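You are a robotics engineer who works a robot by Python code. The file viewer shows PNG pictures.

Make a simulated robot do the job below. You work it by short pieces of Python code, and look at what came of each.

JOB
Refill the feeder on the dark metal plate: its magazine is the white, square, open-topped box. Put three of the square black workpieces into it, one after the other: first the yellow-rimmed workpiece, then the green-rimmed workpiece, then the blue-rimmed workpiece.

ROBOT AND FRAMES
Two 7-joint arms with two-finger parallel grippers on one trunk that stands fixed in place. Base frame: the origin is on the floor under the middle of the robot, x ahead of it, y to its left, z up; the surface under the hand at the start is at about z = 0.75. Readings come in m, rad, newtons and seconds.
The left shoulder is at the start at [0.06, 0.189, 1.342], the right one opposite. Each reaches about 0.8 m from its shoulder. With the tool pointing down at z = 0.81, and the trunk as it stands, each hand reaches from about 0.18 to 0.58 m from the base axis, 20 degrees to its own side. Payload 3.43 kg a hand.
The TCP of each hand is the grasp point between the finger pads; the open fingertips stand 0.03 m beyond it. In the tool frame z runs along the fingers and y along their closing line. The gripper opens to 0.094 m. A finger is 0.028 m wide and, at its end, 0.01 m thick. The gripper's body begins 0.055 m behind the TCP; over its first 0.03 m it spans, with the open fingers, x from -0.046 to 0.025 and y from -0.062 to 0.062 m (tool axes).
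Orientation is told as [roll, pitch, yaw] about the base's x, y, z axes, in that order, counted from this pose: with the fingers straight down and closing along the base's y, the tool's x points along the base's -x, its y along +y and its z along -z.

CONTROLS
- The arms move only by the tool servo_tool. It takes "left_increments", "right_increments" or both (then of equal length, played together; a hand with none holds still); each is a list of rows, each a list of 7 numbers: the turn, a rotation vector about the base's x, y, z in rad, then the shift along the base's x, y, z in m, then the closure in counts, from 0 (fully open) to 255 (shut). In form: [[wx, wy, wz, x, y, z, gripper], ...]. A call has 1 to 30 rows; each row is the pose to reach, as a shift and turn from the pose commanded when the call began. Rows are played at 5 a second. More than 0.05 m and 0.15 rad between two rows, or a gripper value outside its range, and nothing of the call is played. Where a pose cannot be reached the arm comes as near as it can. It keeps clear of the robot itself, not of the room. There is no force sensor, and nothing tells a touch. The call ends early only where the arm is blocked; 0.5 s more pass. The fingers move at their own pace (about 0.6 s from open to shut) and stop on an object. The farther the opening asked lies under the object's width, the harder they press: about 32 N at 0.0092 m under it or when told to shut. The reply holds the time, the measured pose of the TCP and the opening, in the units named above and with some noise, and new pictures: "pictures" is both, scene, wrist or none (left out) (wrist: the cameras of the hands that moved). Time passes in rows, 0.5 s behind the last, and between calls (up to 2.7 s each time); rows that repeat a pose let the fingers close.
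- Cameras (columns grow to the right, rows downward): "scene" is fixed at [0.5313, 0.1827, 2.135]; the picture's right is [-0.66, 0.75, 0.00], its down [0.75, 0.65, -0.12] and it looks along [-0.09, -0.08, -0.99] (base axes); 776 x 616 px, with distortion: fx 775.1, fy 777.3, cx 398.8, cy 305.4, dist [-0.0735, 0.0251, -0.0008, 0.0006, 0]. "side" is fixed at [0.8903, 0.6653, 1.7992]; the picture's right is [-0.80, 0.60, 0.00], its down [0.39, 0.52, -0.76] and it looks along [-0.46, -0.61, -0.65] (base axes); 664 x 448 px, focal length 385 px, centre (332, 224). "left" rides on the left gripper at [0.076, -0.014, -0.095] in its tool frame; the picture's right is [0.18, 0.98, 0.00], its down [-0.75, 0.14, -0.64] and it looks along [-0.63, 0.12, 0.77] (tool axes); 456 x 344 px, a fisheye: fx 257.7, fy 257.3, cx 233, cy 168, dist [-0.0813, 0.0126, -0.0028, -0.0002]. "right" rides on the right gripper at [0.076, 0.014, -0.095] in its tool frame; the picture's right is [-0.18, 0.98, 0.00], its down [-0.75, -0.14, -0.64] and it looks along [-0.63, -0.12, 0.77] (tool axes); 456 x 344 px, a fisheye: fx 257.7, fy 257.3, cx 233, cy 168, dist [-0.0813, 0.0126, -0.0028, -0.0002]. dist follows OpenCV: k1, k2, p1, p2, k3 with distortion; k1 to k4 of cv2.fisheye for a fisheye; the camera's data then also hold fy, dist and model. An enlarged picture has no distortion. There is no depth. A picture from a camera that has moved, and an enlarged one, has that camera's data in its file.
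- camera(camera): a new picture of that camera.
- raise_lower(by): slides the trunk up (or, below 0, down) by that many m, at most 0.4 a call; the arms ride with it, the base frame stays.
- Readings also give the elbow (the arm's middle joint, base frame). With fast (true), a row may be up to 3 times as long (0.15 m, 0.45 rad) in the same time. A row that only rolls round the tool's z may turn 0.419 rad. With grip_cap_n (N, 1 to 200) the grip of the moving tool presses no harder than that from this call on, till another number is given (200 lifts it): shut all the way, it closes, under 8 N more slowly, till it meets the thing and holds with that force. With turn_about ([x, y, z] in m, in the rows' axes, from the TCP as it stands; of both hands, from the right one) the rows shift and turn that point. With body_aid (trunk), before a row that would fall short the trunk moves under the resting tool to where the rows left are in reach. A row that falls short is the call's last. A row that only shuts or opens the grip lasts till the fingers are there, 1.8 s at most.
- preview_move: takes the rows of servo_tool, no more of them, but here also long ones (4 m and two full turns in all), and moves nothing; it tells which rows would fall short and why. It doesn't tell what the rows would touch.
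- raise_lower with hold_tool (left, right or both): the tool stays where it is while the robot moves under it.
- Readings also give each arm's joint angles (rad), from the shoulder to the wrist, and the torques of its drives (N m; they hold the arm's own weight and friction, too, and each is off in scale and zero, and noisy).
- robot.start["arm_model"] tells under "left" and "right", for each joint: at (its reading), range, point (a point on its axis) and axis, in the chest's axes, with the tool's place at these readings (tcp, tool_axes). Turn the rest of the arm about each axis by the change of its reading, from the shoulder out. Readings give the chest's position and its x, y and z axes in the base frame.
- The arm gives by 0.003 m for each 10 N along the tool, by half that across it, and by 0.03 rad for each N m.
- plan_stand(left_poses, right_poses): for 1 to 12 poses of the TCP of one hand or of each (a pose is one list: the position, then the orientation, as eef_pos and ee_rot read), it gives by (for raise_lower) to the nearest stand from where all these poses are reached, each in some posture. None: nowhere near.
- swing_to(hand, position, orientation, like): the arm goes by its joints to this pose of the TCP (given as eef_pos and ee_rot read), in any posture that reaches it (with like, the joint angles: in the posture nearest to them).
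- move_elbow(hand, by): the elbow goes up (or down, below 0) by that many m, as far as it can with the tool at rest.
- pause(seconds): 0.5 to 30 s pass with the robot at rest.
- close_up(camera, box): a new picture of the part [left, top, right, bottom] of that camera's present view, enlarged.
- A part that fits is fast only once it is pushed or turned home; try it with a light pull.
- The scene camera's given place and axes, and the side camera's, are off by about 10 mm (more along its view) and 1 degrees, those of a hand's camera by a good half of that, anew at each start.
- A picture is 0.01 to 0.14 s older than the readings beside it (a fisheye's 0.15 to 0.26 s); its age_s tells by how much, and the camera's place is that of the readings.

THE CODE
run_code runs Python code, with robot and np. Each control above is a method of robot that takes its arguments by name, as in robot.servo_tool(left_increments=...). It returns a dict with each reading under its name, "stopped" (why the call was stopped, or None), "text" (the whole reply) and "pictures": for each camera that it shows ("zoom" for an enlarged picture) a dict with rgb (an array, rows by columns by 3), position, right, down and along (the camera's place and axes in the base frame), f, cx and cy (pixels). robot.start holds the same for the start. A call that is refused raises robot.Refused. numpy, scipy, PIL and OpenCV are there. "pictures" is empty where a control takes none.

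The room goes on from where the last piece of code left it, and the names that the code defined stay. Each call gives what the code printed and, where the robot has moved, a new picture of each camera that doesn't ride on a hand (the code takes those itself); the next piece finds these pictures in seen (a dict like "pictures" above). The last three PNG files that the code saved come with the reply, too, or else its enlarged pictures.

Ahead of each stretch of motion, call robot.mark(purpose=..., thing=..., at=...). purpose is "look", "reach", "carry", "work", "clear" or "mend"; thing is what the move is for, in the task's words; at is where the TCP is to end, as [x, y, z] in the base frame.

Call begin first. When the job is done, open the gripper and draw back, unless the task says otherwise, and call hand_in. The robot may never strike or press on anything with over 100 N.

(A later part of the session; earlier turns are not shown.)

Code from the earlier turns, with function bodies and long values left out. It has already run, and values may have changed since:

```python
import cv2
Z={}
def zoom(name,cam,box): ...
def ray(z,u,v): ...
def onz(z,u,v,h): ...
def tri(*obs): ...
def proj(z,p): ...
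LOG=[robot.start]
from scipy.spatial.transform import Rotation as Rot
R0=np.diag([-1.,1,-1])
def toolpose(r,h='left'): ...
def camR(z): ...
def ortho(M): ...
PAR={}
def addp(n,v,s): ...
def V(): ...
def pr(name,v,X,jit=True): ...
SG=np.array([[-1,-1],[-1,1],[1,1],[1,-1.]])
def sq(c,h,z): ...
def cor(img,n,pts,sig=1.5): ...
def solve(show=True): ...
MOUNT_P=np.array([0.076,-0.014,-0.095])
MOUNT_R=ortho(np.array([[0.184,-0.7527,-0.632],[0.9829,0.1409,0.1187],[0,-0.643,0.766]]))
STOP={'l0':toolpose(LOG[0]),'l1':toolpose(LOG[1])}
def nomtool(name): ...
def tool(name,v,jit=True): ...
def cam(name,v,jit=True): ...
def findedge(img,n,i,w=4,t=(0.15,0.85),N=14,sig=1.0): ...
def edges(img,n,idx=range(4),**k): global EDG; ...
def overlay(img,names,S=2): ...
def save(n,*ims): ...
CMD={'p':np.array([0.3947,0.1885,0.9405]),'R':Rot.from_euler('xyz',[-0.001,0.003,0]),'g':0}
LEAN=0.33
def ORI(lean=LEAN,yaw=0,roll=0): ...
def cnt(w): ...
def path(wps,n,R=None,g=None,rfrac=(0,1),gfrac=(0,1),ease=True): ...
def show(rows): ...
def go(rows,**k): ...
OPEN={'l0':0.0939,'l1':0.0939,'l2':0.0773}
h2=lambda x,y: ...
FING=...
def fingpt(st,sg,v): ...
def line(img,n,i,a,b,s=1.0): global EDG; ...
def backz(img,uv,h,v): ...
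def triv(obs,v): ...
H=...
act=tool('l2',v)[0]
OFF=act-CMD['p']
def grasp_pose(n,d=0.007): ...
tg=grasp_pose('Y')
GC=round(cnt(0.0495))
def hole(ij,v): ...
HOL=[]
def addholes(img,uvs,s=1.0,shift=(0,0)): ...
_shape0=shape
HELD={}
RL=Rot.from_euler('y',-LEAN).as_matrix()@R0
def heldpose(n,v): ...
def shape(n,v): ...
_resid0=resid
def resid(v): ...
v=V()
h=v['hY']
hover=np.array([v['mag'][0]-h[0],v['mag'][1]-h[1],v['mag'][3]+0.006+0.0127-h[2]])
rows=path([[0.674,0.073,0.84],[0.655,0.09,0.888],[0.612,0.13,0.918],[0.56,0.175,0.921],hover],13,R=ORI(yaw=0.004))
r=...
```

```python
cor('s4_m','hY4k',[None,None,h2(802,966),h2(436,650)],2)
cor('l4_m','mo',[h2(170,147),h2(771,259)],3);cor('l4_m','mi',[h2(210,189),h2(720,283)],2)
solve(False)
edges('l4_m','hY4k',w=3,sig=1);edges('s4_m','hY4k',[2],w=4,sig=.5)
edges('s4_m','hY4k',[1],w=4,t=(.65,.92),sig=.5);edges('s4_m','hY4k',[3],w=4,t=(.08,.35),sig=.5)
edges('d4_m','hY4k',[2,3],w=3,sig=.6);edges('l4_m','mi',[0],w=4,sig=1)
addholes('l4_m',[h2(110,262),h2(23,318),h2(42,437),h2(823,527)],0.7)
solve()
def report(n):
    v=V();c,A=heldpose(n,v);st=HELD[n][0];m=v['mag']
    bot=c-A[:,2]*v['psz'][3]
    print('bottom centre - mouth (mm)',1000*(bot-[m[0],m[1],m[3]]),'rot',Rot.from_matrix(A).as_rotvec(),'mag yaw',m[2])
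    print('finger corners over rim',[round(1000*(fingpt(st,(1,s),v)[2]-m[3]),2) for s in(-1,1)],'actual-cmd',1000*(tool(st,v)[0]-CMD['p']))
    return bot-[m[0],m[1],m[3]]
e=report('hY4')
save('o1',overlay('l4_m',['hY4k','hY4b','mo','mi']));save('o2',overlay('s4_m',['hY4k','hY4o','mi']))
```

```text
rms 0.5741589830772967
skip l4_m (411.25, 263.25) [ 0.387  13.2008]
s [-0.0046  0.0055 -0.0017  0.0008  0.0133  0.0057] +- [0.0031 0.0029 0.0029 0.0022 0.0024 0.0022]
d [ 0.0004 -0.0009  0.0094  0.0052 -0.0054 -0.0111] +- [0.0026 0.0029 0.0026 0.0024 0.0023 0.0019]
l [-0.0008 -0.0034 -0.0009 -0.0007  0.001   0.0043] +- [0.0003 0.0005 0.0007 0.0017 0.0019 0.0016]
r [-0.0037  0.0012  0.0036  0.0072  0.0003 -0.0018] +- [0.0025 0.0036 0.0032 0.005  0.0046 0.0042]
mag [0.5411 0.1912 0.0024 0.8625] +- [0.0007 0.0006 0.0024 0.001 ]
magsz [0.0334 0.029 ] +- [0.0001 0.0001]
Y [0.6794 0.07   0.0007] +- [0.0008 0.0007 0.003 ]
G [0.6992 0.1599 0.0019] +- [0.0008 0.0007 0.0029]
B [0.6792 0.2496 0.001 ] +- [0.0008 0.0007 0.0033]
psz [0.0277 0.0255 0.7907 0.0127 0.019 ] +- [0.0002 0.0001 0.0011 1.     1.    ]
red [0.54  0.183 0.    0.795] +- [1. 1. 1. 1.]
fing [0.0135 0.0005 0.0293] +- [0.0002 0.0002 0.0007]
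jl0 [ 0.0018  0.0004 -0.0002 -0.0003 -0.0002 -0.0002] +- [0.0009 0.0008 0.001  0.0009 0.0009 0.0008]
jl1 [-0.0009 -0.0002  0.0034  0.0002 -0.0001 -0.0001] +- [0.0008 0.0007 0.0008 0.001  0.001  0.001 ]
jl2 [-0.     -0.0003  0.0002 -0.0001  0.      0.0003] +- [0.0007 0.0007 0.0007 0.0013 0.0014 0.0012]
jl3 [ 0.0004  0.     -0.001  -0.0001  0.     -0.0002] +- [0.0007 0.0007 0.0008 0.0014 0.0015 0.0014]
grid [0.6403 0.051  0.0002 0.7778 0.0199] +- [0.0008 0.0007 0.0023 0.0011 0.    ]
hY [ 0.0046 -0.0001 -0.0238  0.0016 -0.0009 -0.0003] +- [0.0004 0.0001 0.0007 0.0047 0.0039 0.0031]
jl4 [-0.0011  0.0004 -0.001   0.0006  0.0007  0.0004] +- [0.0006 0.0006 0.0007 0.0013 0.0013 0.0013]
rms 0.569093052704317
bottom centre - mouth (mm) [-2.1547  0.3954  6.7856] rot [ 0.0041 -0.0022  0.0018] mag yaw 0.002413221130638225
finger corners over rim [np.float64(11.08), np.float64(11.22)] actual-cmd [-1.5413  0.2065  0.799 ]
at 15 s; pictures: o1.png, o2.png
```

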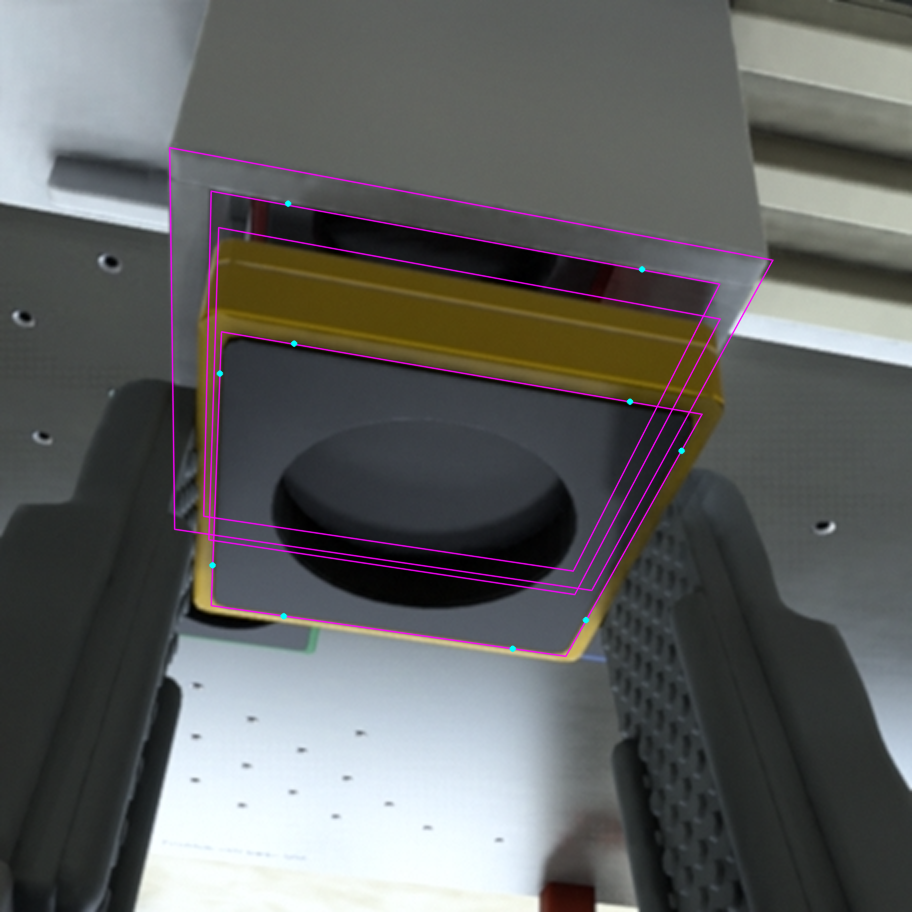

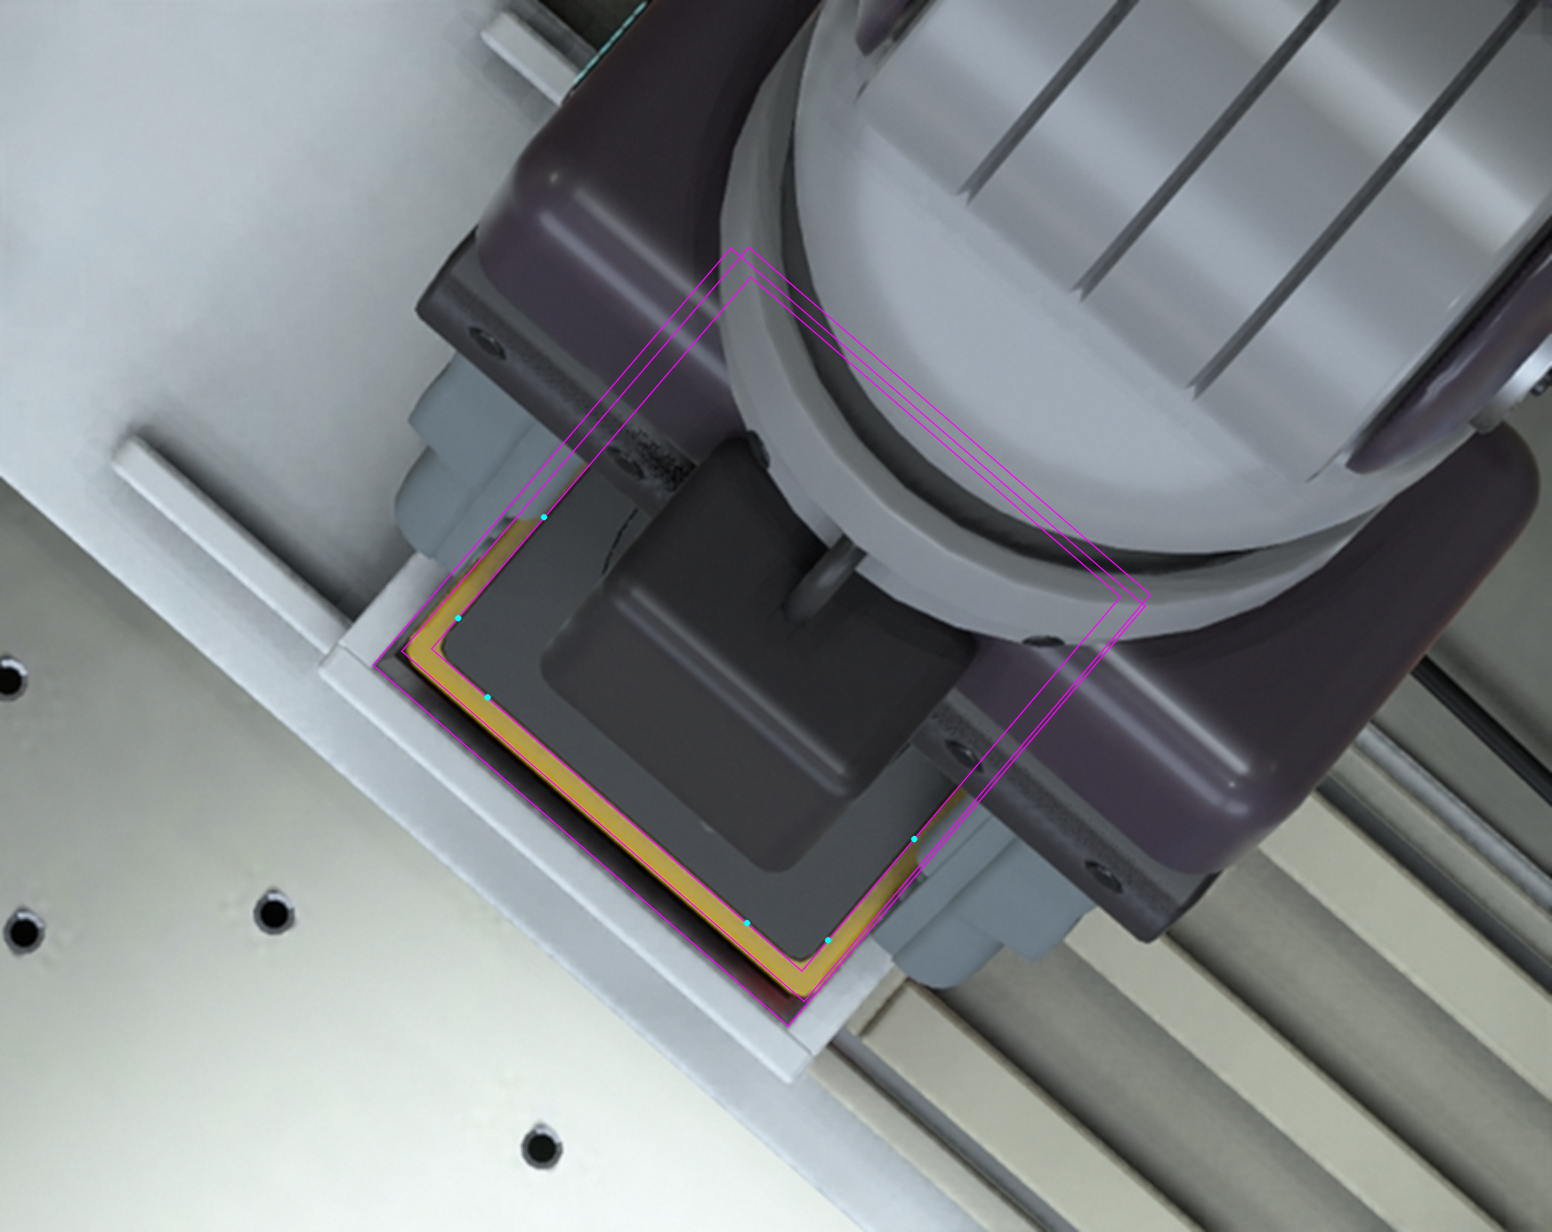

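```python
def snap(k,hk,pre):
    st='l%d'%k;STOP[st]=toolpose(LOG[-1]);addp('j'+st,[0]*6,[.0012]*3+[.0015]*3);OPEN[st]=LOG[-1]['left_grip_width'];n='%s%d'%(hk,k);HELD[n]=(st,hk)
    for nm,c,b in ((st+'_m','left',[150,60,330,200]),('d%d_m'%k,'side',[295,315,375,380]),('s%d_m'%k,'scene',[343,362,443,442])):
        Z[nm]=robot.close_up(camera=c,box=b)['pictures']['zoom']
    PAR['j'+st][0][:3]=pre-STOP[st][0]
    return n
act=tool('l4',V())[0];dl=np.array([-e[0],-e[1],-0.0053])
rows=path([CMD['p']+dl],3)
r=go(rows)
n=snap(5,'hY',act+dl)
save('o1',overlay('l5_m',[n+'k','mi']));save('o2',overlay('s5_m',[n+'k','mi']))
```

```text
stopped None
time: 15.5
left_eef_pos: [0.537, 0.1909, 0.8998]
left_ee_rot: [0.002, -0.332, 0.001]
left_grip_width: 0.0553
left_joint angles: [0.003, 0.428, 0.169, 1.702, -0.002, 0.51, 0.0]
left_joint torques: [-0.32, -12.73, -9.78, -5.08, 0.06, -0.44, 0.01]
left_elbow: [0.243, 0.1882, 1.2491]
right_eef_pos: [0.3952, -0.1885, 0.9581]
right_ee_rot: [0.001, 0.002, 0.001]
right_grip_width: 0.094
right_joint angles: [0.0, 0.073, 0.23, 1.883, 0.0, 0.953, 0.0]
right_joint torques: [-0.64, -11.24, -6.75, -6.4, 0.06, 0.09, 0.01]
right_elbow: [0.1525, -0.1884, 1.2918]
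left joints allow a turn about the tool's z of: [2.967, -2.967]
trunk travel left (down, up): [-0.564, 0.426]
chest position: [0.002, 0.0005, 0.9926]
chest axes: [[1.0, 0.0, -0.0015], [0.0, 1.0, 0.0], [0.0015, 0.0, 1.0]]
cmd [0.5379 0.191  0.8996] [ 0.    -0.33   0.004]
at 16 s; pictures: scene, side, o1.png, o2.png
```

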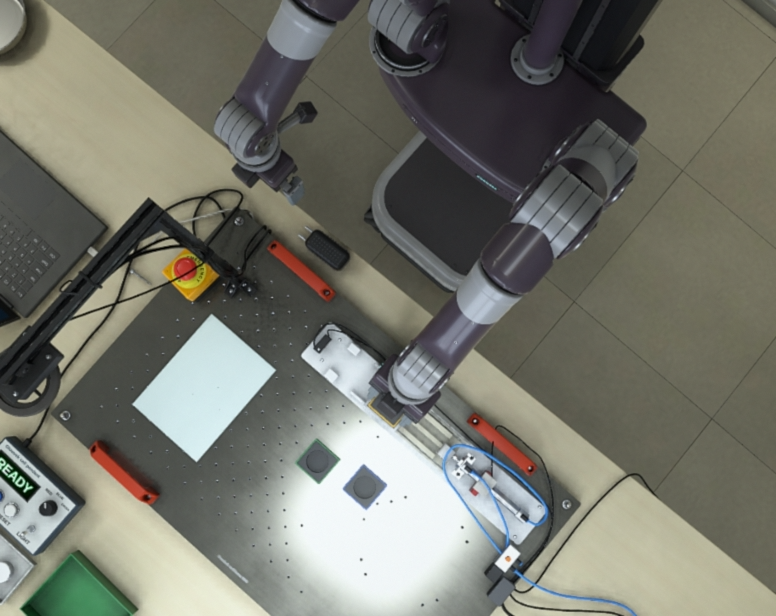

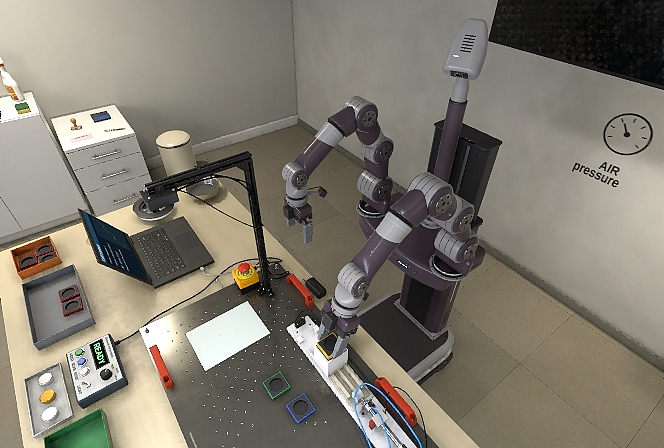

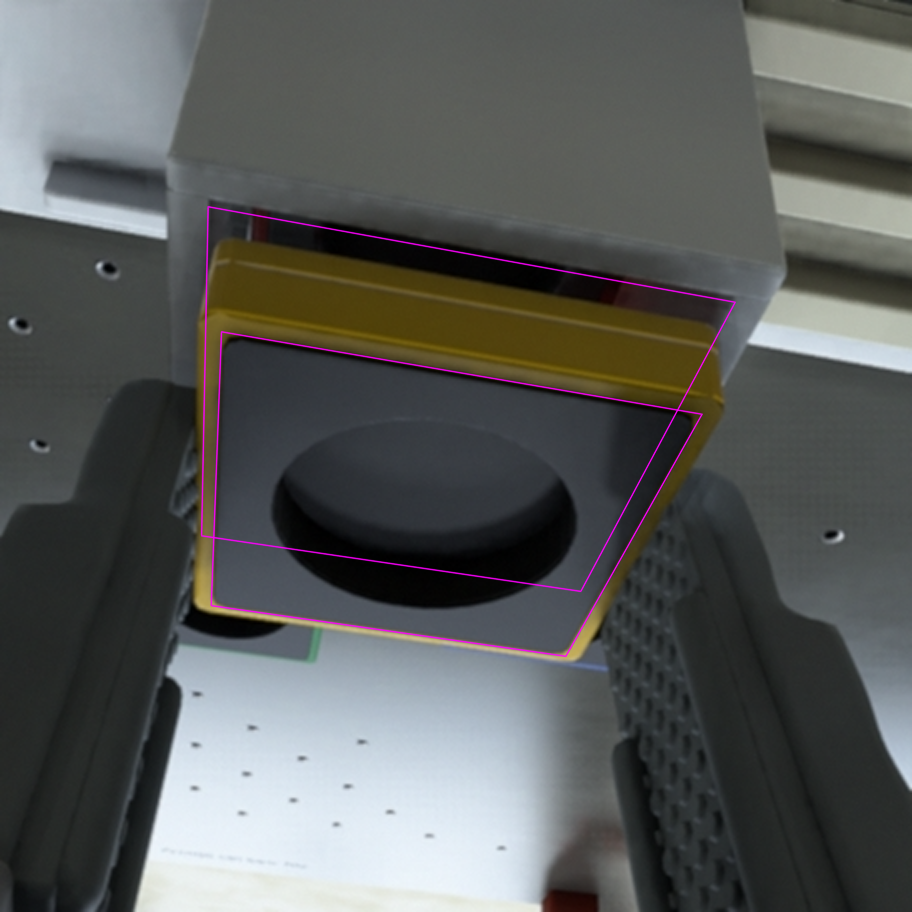

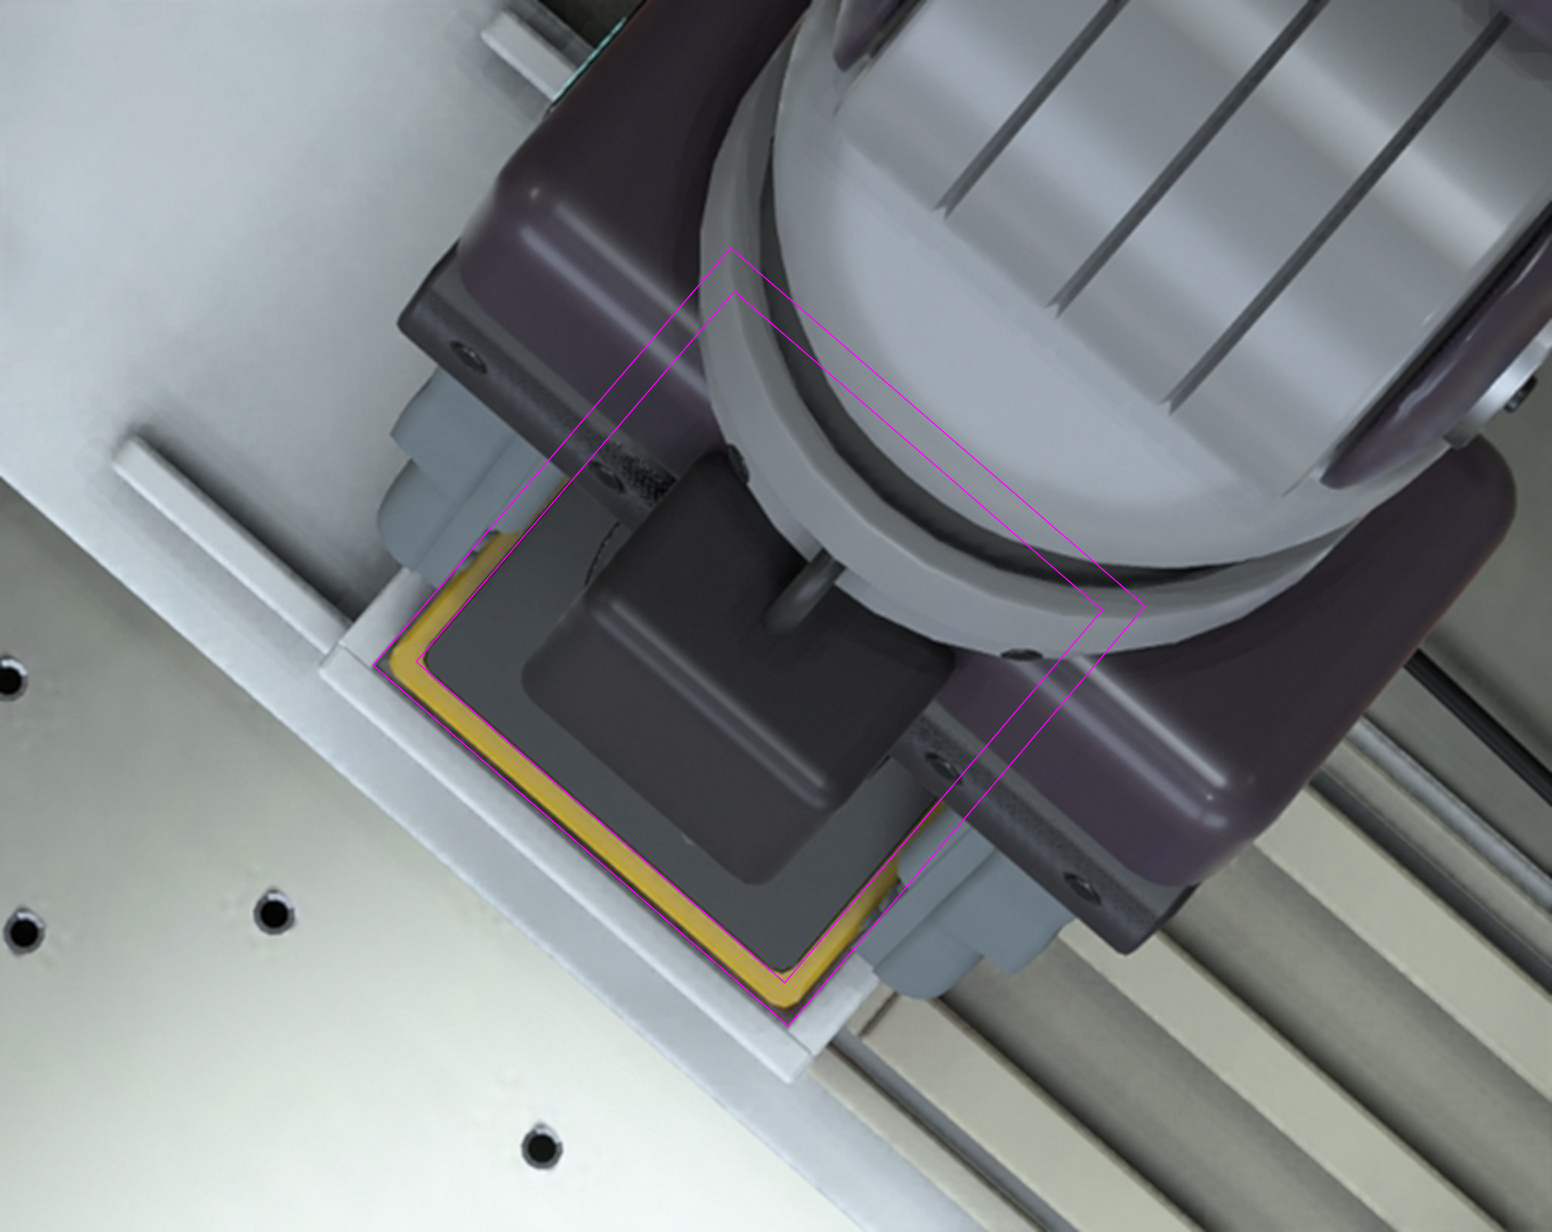

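```python
def fit_mouth(k,n,w=5):
    edges('l%d_m'%k,n+'k',w=3,sig=1);s='s%d_m'%k
    edges(s,n+'k',[2],w=w,sig=.5);edges(s,n+'k',[1],w=w,t=(.68,.92),sig=.5);edges(s,n+'k',[3],w=w,t=(.08,.32),sig=.5)
    edges('d%d_m'%k,n+'k',[2,3],w=3,sig=.6);edges('l%d_m'%k,'mi',[0],w=5,sig=1)
    solve(False);return report(n)
addholes('l5_m',[h2(107,269),h2(20,325),h2(40,445)],0.7)
e=fit_mouth(5,'hY5')
if max(abs(e[0]),abs(e[1]))<0.0008:
    v=V();fz=fingpt('l5',(1,1),v)[2]-v['mag'][3]
    act=tool('l5',v)[0];dl=np.array([-e[0],-e[1],-(fz-0.0008)]);print(dl)
    r=go(path([CMD['p']+dl],3))
    n=snap(6,'hY',act+dl)
    save('o1',overlay('l6_m',[n+'k','mi']));save('o2',overlay('s6_m',[n+'k','mi']));save('o3',overlay('d6_m',[n+'k']))
```

```text
rms 0.5627362045130074
bottom centre - mouth (mm) [ 0.147  -0.1831  2.0673] rot [ 0.004  -0.002   0.0016] mag yaw 0.002314012724297721
finger corners over rim [np.float64(6.35), np.float64(6.47)] actual-cmd [-1.2622  0.0223  1.0553]
[-0.0001  0.0002 -0.0057]
stopped None
time: 16.4
left_eef_pos: [0.5359, 0.1922, 0.8954]
left_ee_rot: [0.0, -0.332, 0.001]
left_grip_width: 0.0553
left_joint angles: [0.005, 0.435, 0.175, 1.702, 0.0, 0.497, -0.003]
left_joint torques: [-0.09, -11.88, -9.0, -4.66, 0.18, -0.27, -0.04]
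left_elbow: [0.244, 0.1892, 1.2474]
right_eef_pos: [0.3948, -0.1885, 0.9583]
right_ee_rot: [0.001, 0.002, 0.001]
right_grip_width: 0.094
right_joint angles: [0.0, 0.075, 0.23, 1.883, 0.0, 0.953, 0.0]
right_joint torques: [-0.68, -10.32, -6.75, -6.64, 0.08, 0.08, -0.01]
right_elbow: [0.1529, -0.1908, 1.2957]
left joints allow a turn about the tool's z of: [2.967, -2.967]
trunk travel left (down, up): [-0.564, 0.426]
chest position: [0.0011, -0.0007, 0.9932]
chest axes: [[1.0, 0.0, -0.0011], [0.0, 1.0, -0.0001], [0.0011, 0.0001, 1.0]]
cmd [0.5378 0.1911 0.894 ] [ 0.    -0.33   0.004]
at 16 s; pictures: scene, side, o1.png, o2.png, o3.png
```

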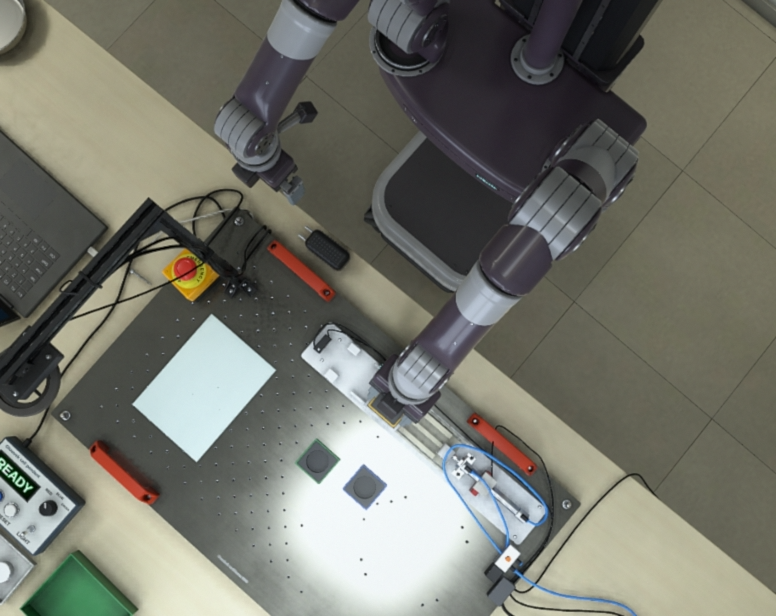

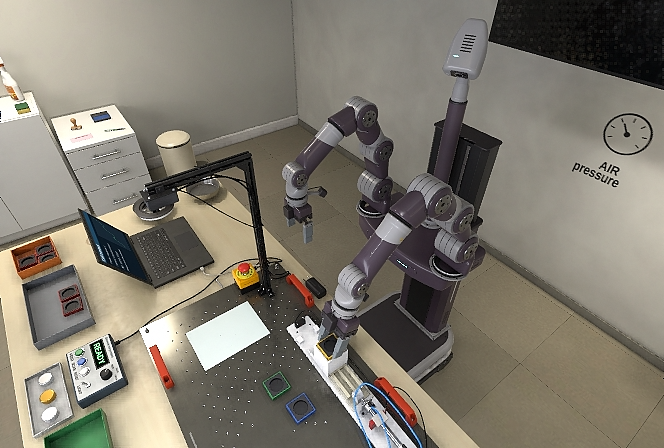

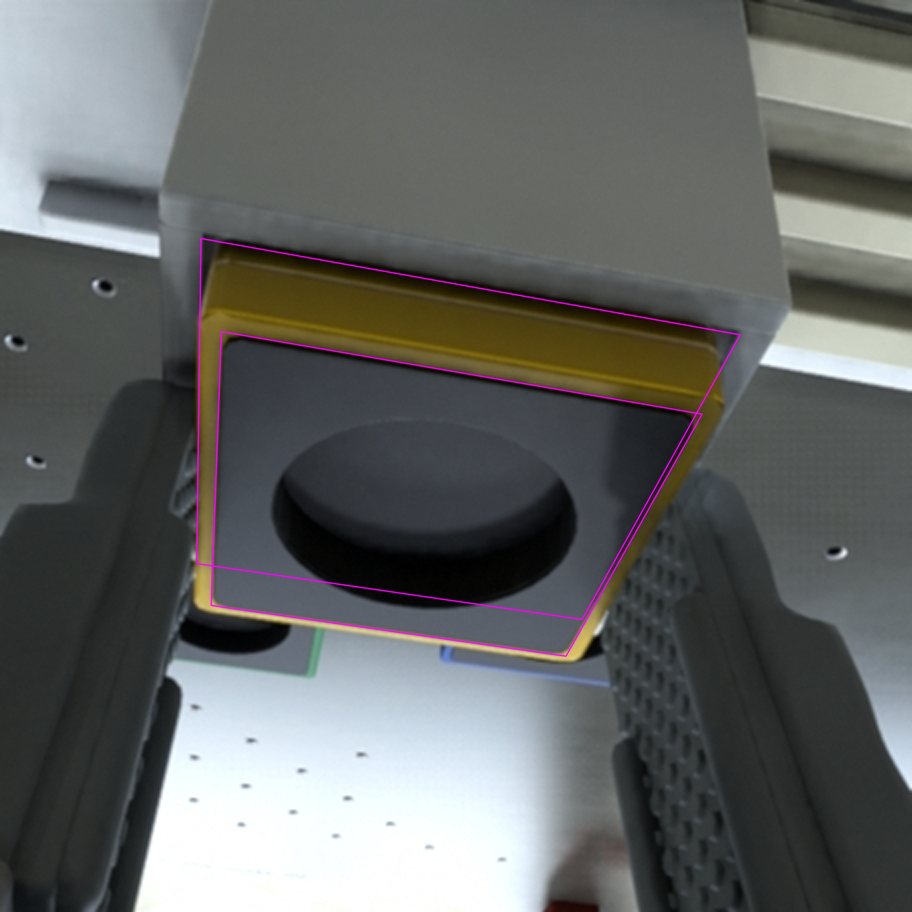

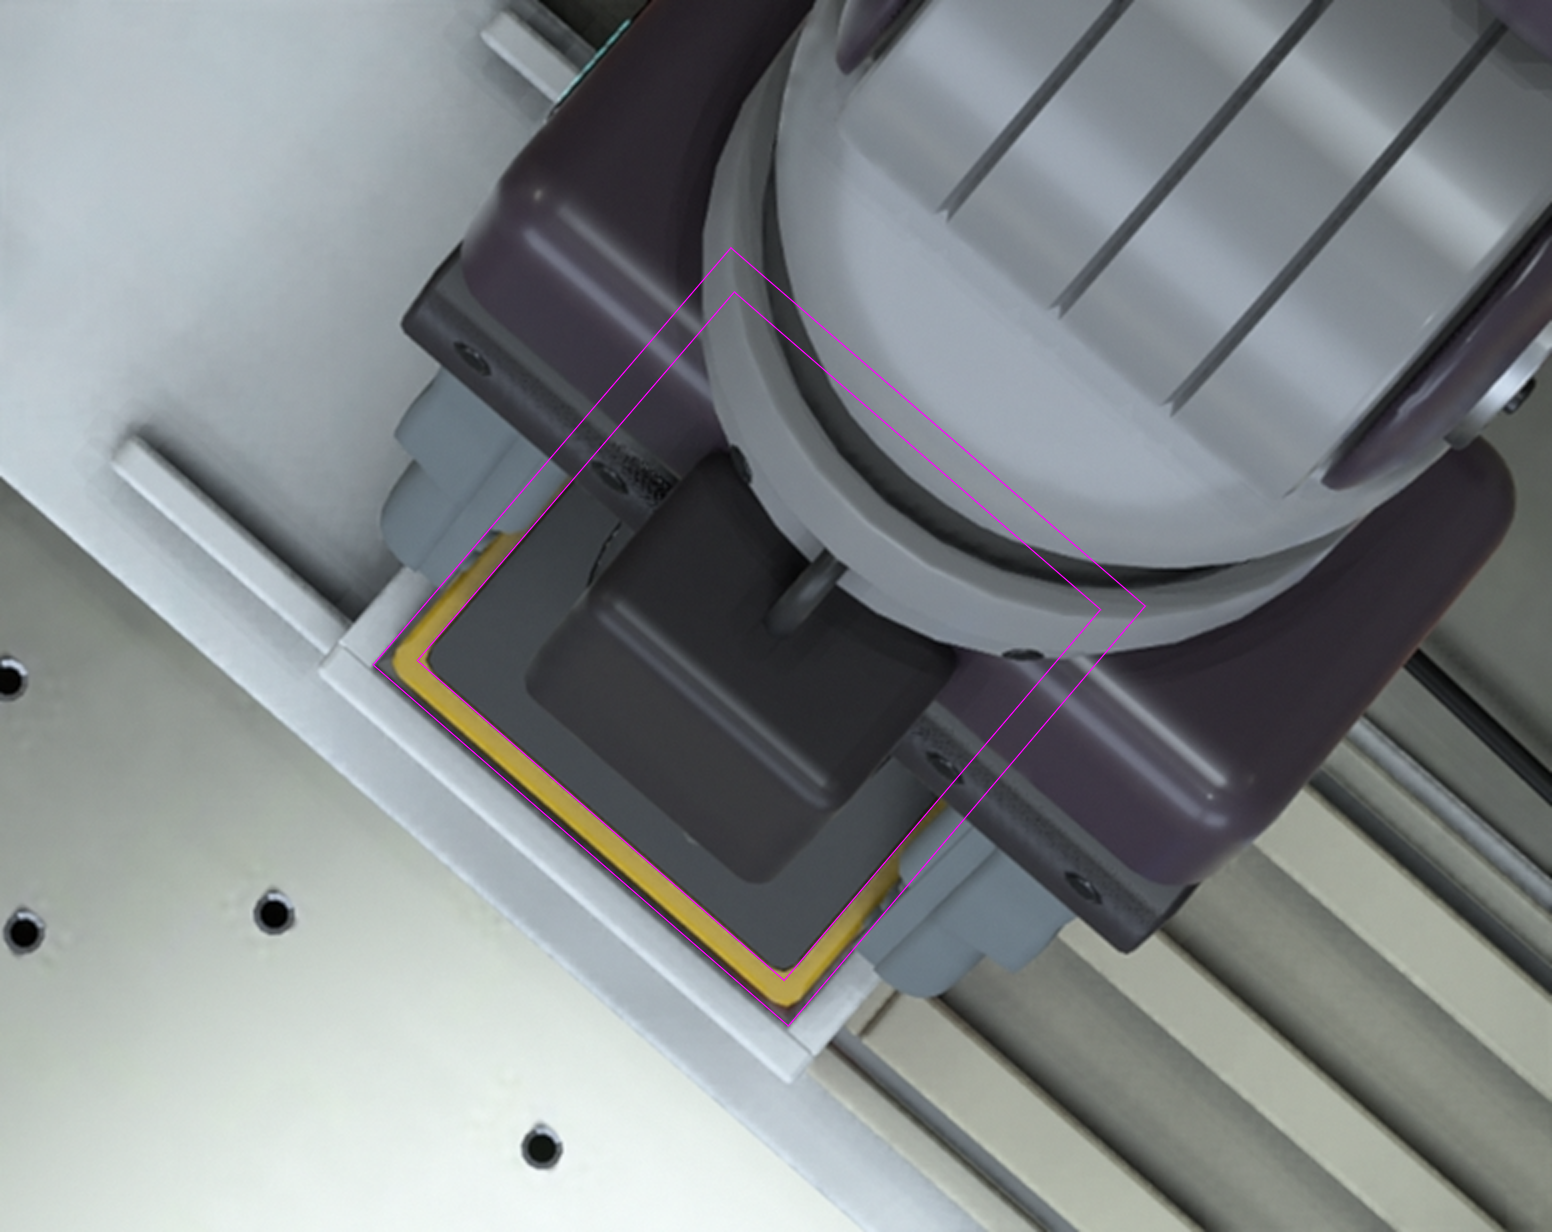

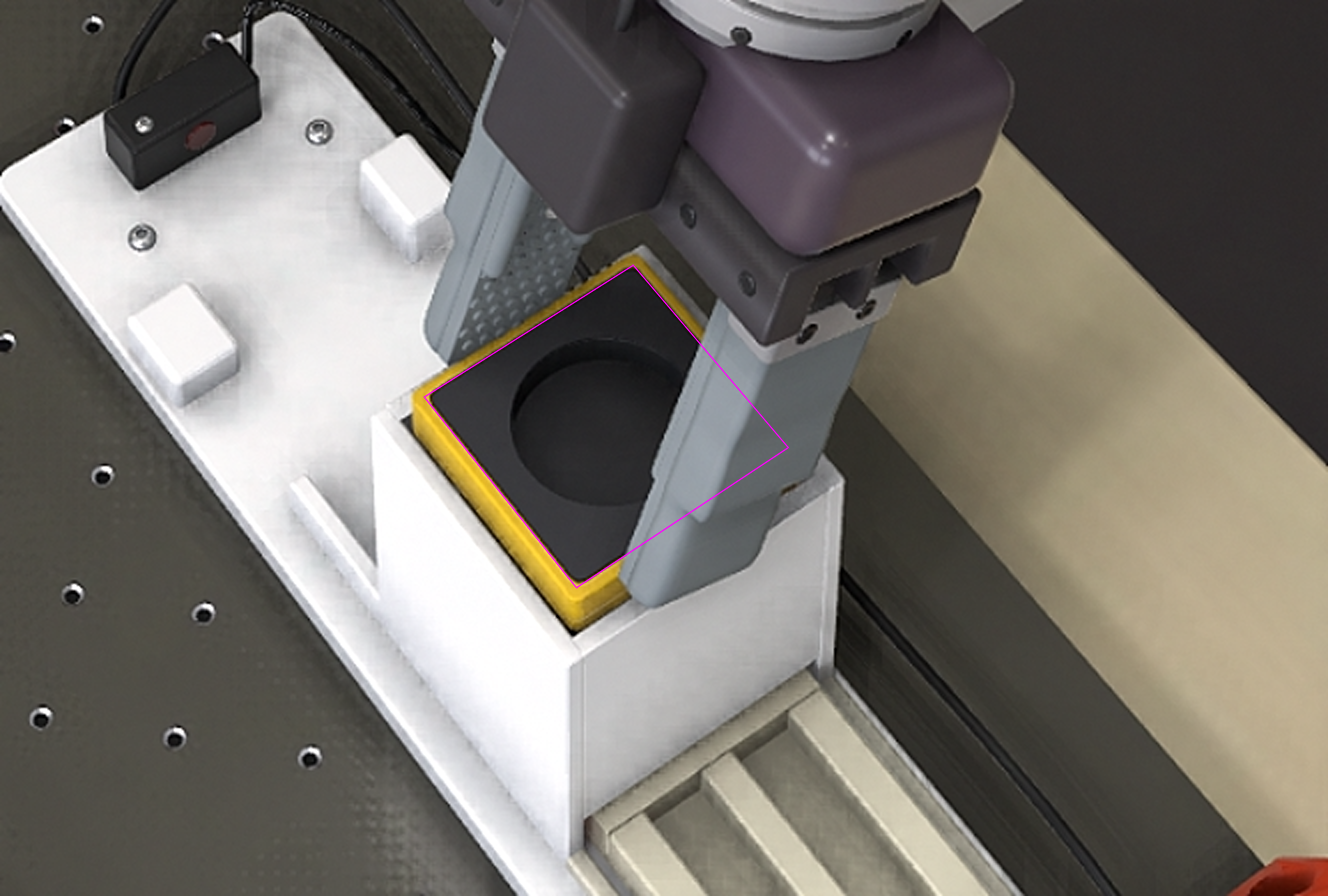

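```python
REL={'cmd':CMD['p'].copy(),'h':V()['hY'].copy()}
robot.mark(purpose='clear',thing='yellow-rimmed workpiece',at=[float(x) for x in CMD['p']])
r=go([[0,0,0,0,0,0,round(cnt(0.068))]])
zoom('l7_m','left',[150,60,330,200]);zoom('d7_m','side',[295,315,375,380]);zoom('s7_m','scene',[343,362,443,442])
```

```text
stopped None
time: 17.1
left_eef_pos: [0.5379, 0.1929, 0.8937]
left_ee_rot: [-0.001, -0.329, 0.001]
left_grip_width: 0.0682
left_joint angles: [0.007, 0.436, 0.176, 1.702, 0.003, 0.497, -0.009]
left_joint torques: [0.32, -12.52, -9.76, -5.03, -0.01, -0.37, 0.09]
left_elbow: [0.2487, 0.1912, 1.2483]
right_eef_pos: [0.3953, -0.1887, 0.958]
right_ee_rot: [0.001, 0.002, 0.001]
right_grip_width: 0.094
right_joint angles: [0.0, 0.075, 0.23, 1.883, 0.0, 0.953, 0.0]
right_joint torques: [-0.51, -11.74, -6.59, -6.25, 0.05, 0.06, -0.02]
right_elbow: [0.1529, -0.1908, 1.2957]
left joints allow a turn about the tool's z of: [2.967, -2.967]
trunk travel left (down, up): [-0.564, 0.426]
chest position: [0.0015, -0.0009, 0.9931]
chest axes: [[1.0, -0.0001, -0.0015], [0.0001, 1.0, 0.0001], [0.0015, -0.0001, 1.0]]
cmd [0.5378 0.1911 0.894 ] [ 0.    -0.33   0.004]
l7_m 568.2 207.8 328.3 (456, 456, 3)
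d7_m 2654.0 311.3 -627.2 (448, 664, 3)
s7_m 5957.0 432.8 -434.4 (616, 776, 3)
at 17 s; pictures: scene, side, l7_m.png, d7_m.png, s7_m.png
```

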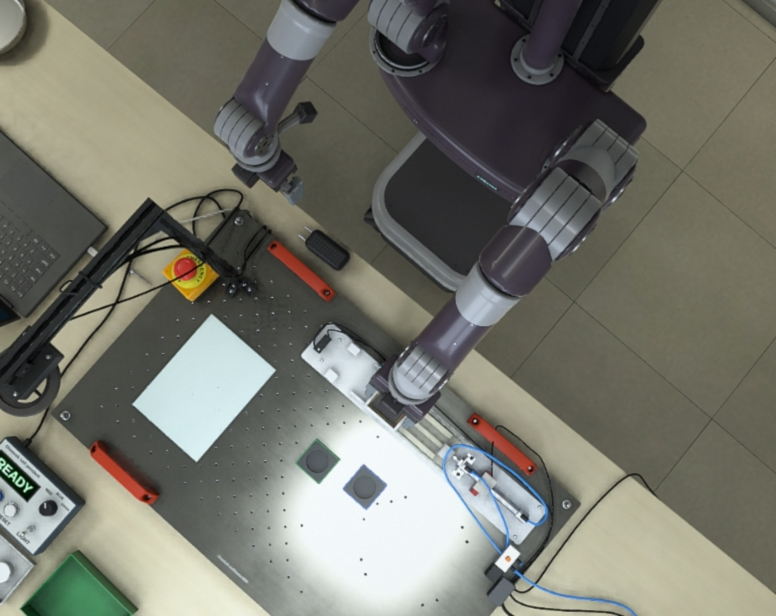

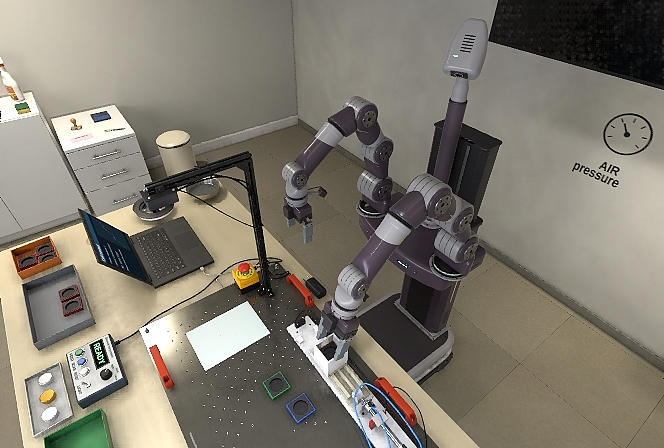

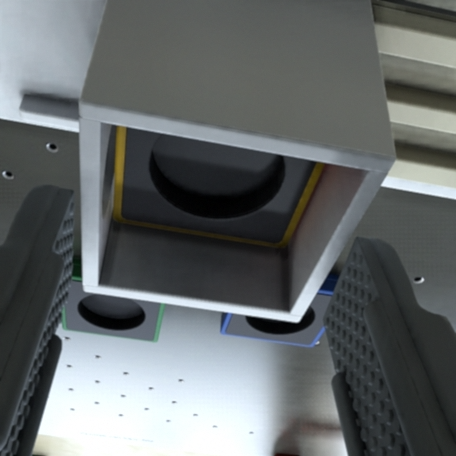

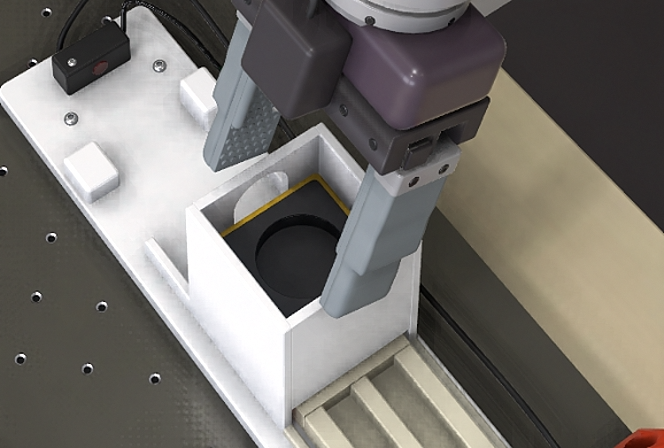

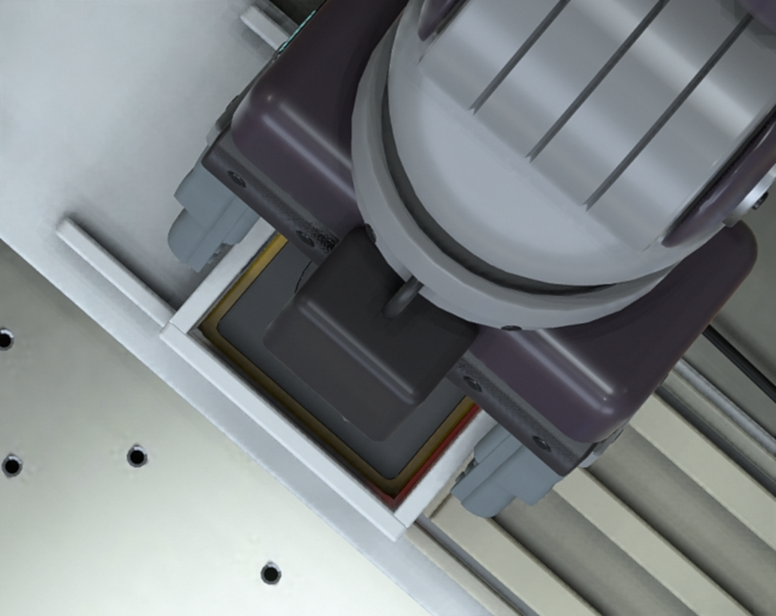

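```python
v=V()
st='l7';STOP[st]=toolpose(LOG[-1]);addp('j'+st,[0]*6,[.0012]*3+[.0015]*3);OPEN[st]=LOG[-1]['left_grip_width']
cor('l7_m','mo',[(79,102),(396,160),(299,323),(83,291)],1.5);cor('l7_m','mi',[(100,121),(369,170),(291,310),(99,284)],1.5)
solve(False);v=V()
print('tool',tool('l7',v)[0],'finger over rim',fingpt('l7',(1,1),v)[2]-v['mag'][3])
print('yellow corners',triv([('l7_m',(121,216)),('s7_m',(215,326))],v),triv([('l7_m',(280,242)),('s7_m',(389,482))],v))
# camera housing on the right hand, seen by the side camera at the start
pR,RR=toolpose(robot.start,'right');z=robot.start['pictures']['right'];Rc=ortho(camR(z));pc=pR+RR@np.array([0.076,0.014,-0.095])
I=cv2.resize(Z['d_rcam']['rgb'],None,fx=2,fy=2)
B=np.array([[a,b,c] for a in(-.014,.014) for b in(-.014,.014) for c in(-.022,-.002)])
U=pr('d_rcam',v,pc+B@Rc.T)*2
for i in range(8):
    for j in range(i):
        if (B[i]!=B[j]).sum()==1:cv2.line(I,tuple(U[i].astype(int)),tuple(U[j].astype(int)),(255,0,255),1)
save('o1',I)
def clearance(rows):
    v=V();m=v['mag'];out=[]
    Bx=np.array([[a,b,c] for a in np.linspace(-.015,.015,5) for b in np.linspace(-.015,.015,5) for c in np.linspace(-.024,0,5)])@MOUNT_R.T+MOUNT_P
    for rw in rows:
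        R=(Rot.from_rotvec(rw[:3])*CMD['R']).as_matrix()@R0;p=CMD['p']+rw[3:6];w=0.047*(1-rw[6]/255)
        F=np.array([[a,s*(w+b),c] for a in(-.014,0,.014) for s in(-1,1) for b in(0,.01) for c in np.linspace(-.05,.03,9)])
        G=np.array([[.025,b,c] for b in np.linspace(-.062,.062,9) for c in(-.055,-.085)])
        o=[]
        for X in(Bx,F,G):
            Q=p+X@R.T;d=np.c_[np.maximum(np.abs(Q[:,:2]-m[:2])-0.0335,0),np.maximum(Q[:,2]-m[3],0)];o.append(np.linalg.norm(d,axis=1).min())
        out.append(o)
    print('clearance cam/finger/body (mm)\n',np.round(np.array(out).T*1000))
tg=np.array([v['G'][0]-0.003+0.002,v['G'][1]-0.0003,0.8158])
rows=path([[0.541,0.191,0.906],[0.585,0.18,0.908],[0.645,0.166,0.878],[0.688,0.160,0.842],tg],13,g=cnt(0.074),gfrac=(0.05,0.4),R=ORI(yaw=0.004))
show(rows);clearance(rows)
```

```text
rms 0.5681304072589831
tool [0.5362 0.1913 0.8944] finger over rim 0.00033271578099847154
yellow corners (array([0.5661, 0.1659, 0.8387]), array([0.0001, 0.0001])) (array([0.5667, 0.2164, 0.8384]), array([0.0001, 0.0001]))
[0.5384 0.1911 0.8984] [ 0. -0.  0.] 71.0
[0.5414 0.191  0.9061] [ 0. -0.  0.] 70.0
[0.5527 0.1885 0.9073] [ 0. -0.  0.] 67.0
[0.5743 0.1828 0.9079] [ 0. -0.  0.] 63.0
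[0.5958 0.1773 0.9065] [ 0. -0.  0.] 58.0
[0.617  0.172  0.8968] [ 0. -0.  0.] 54.0
[0.6378 0.1673 0.8828] [ 0. -0.  0.] 54.0
[0.6577 0.1639 0.8697] [ 0. -0.  0.] 54.0
[0.6758 0.1612 0.856 ] [ 0. -0.  0.] 54.0
[0.6879 0.16   0.8422] [ 0. -0.  0.] 54.0
[0.6944 0.1598 0.8291] [ 0. -0.  0.] 54.0
[0.6976 0.1597 0.8194] [ 0. -0.  0.] 54.0
[0.6986 0.1597 0.8158] [ 0. -0.  0.] 54.0
max step 0.02550822244149546
every row is in reach
clearance cam/finger/body (mm)
 [[118. 122. 117. 108.  99.  86.  72.  59.  46.  32.  20.  13.  10.]
 [  3.  11.  12.  13.  21.  37.  52.  67.  79.  86.  90.  93.  94.]
 [ 81.  88.  89.  90.  88.  79.  68.  66.  70.  75.  79.  77.  77.]]
at 17 s; pictures: scene, side, o1.png
```

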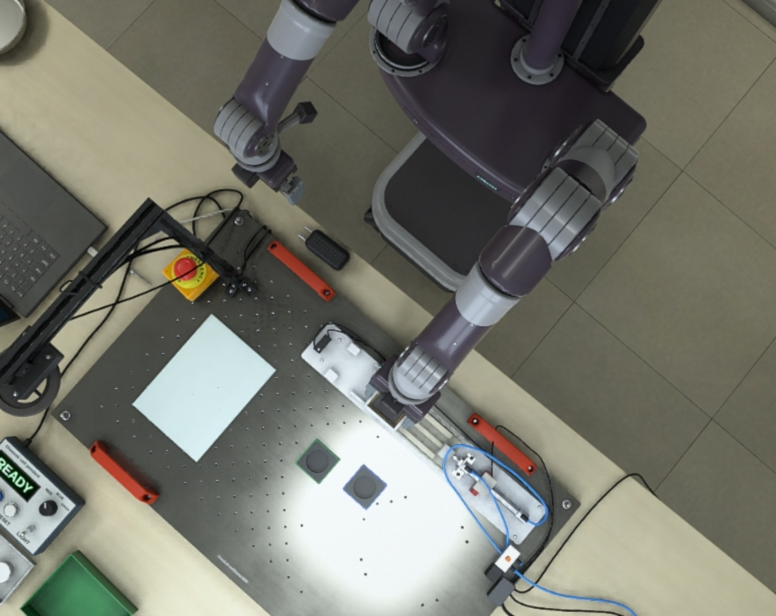

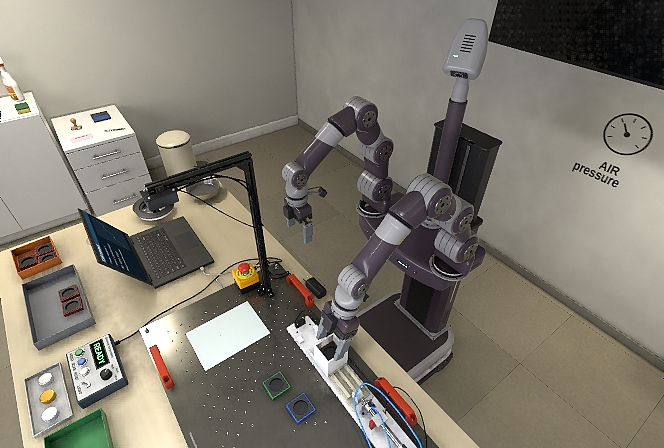

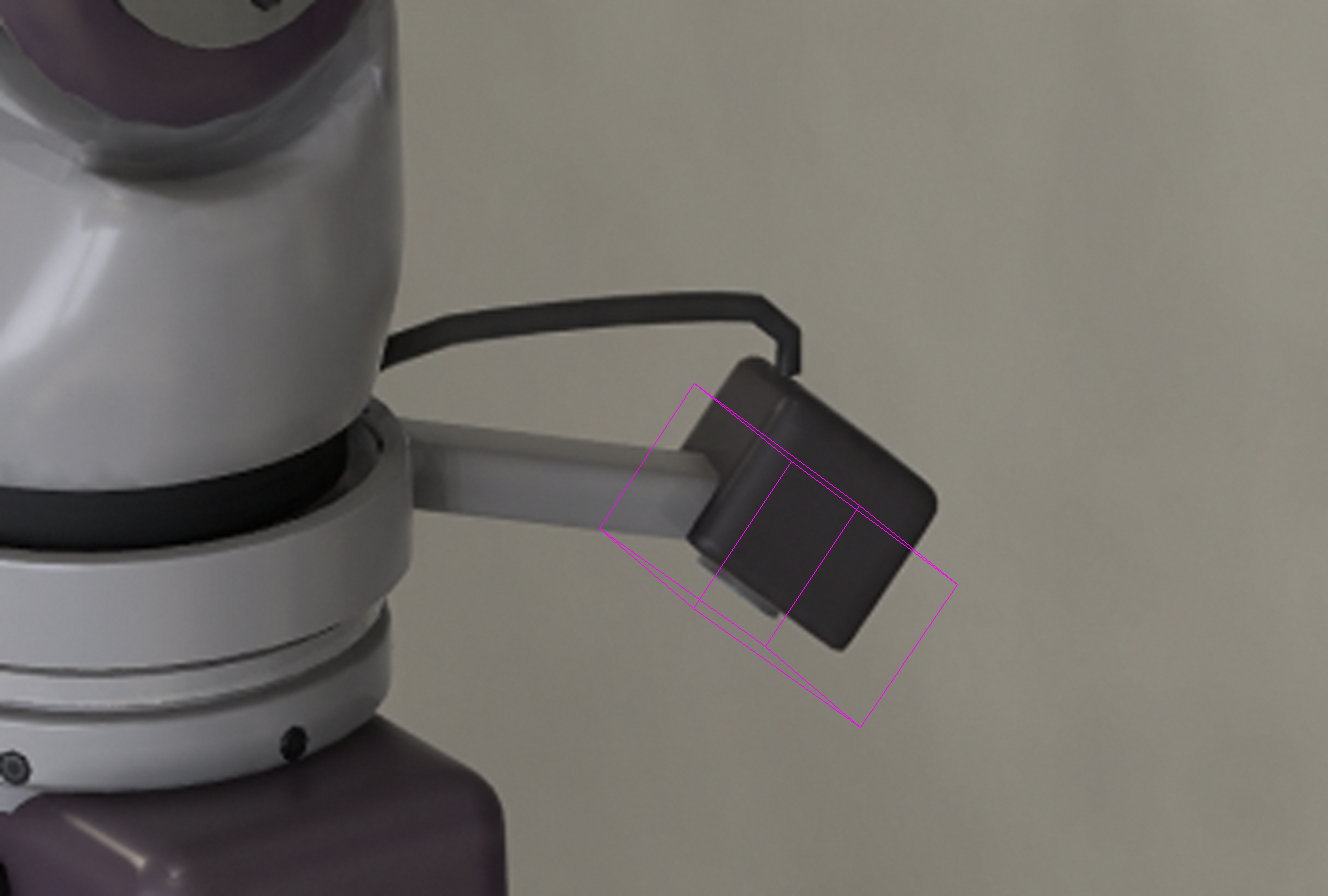

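```python
robot.mark(purpose='reach',thing='green-rimmed workpiece',at=[float(x) for x in tg])
r=go(rows)
def snapg(k,pre,dbox):
    st='l%d'%k;STOP[st]=toolpose(LOG[-1]);addp('j'+st,[0]*6,[.0012]*3+[.0015]*3);OPEN[st]=LOG[-1]['left_grip_width']
    for nm,c,b in ((st+'_p','left',[160,85,315,200]),('d%d_p'%k,'side',dbox)):
        Z[nm]=robot.close_up(camera=c,box=b)['pictures']['zoom']
    PAR['j'+st][0][:3]=pre-STOP[st][0]
snapg(8,CMD['p']+[-0.002,0.0003,0],[240,330,350,410])
save('o1',overlay('l8_p',['Gk']));save('o2',overlay('d8_p',['Gk']))
```

```text
stopped None
time: 20.0
left_eef_pos: [0.6991, 0.1597, 0.8162]
left_ee_rot: [-0.001, -0.331, 0.003]
left_grip_width: 0.0743
left_joint angles: [-0.051, 1.199, -0.042, 0.799, -0.023, 0.852, 0.066]
left_joint torques: [-0.09, -19.64, -11.42, -5.41, -0.01, -0.44, 0.04]
left_elbow: [0.3659, 0.1739, 1.0819]
right_eef_pos: [0.3952, -0.1886, 0.9581]
right_ee_rot: [0.001, 0.002, 0.001]
right_grip_width: 0.094
right_joint angles: [0.0, 0.072, 0.23, 1.887, 0.0, 0.953, 0.0]
right_joint torques: [-0.7, -10.95, -6.55, -6.33, 0.04, 0.12, 0.06]
right_elbow: [0.1528, -0.1898, 1.2885]
left joints allow a turn about the tool's z of: [2.967, -2.793]
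trunk travel left (down, up): [-0.564, 0.426]
chest position: [0.002, -0.0009, 0.9935]
chest axes: [[1.0, 0.0, -0.0022], [0.0, 1.0, 0.0001], [0.0022, -0.0001, 1.0]]
cmd [0.6986 0.1597 0.8158] [-0.    -0.33   0.004]
at 20 s; pictures: scene, side, o1.png, o2.png
```

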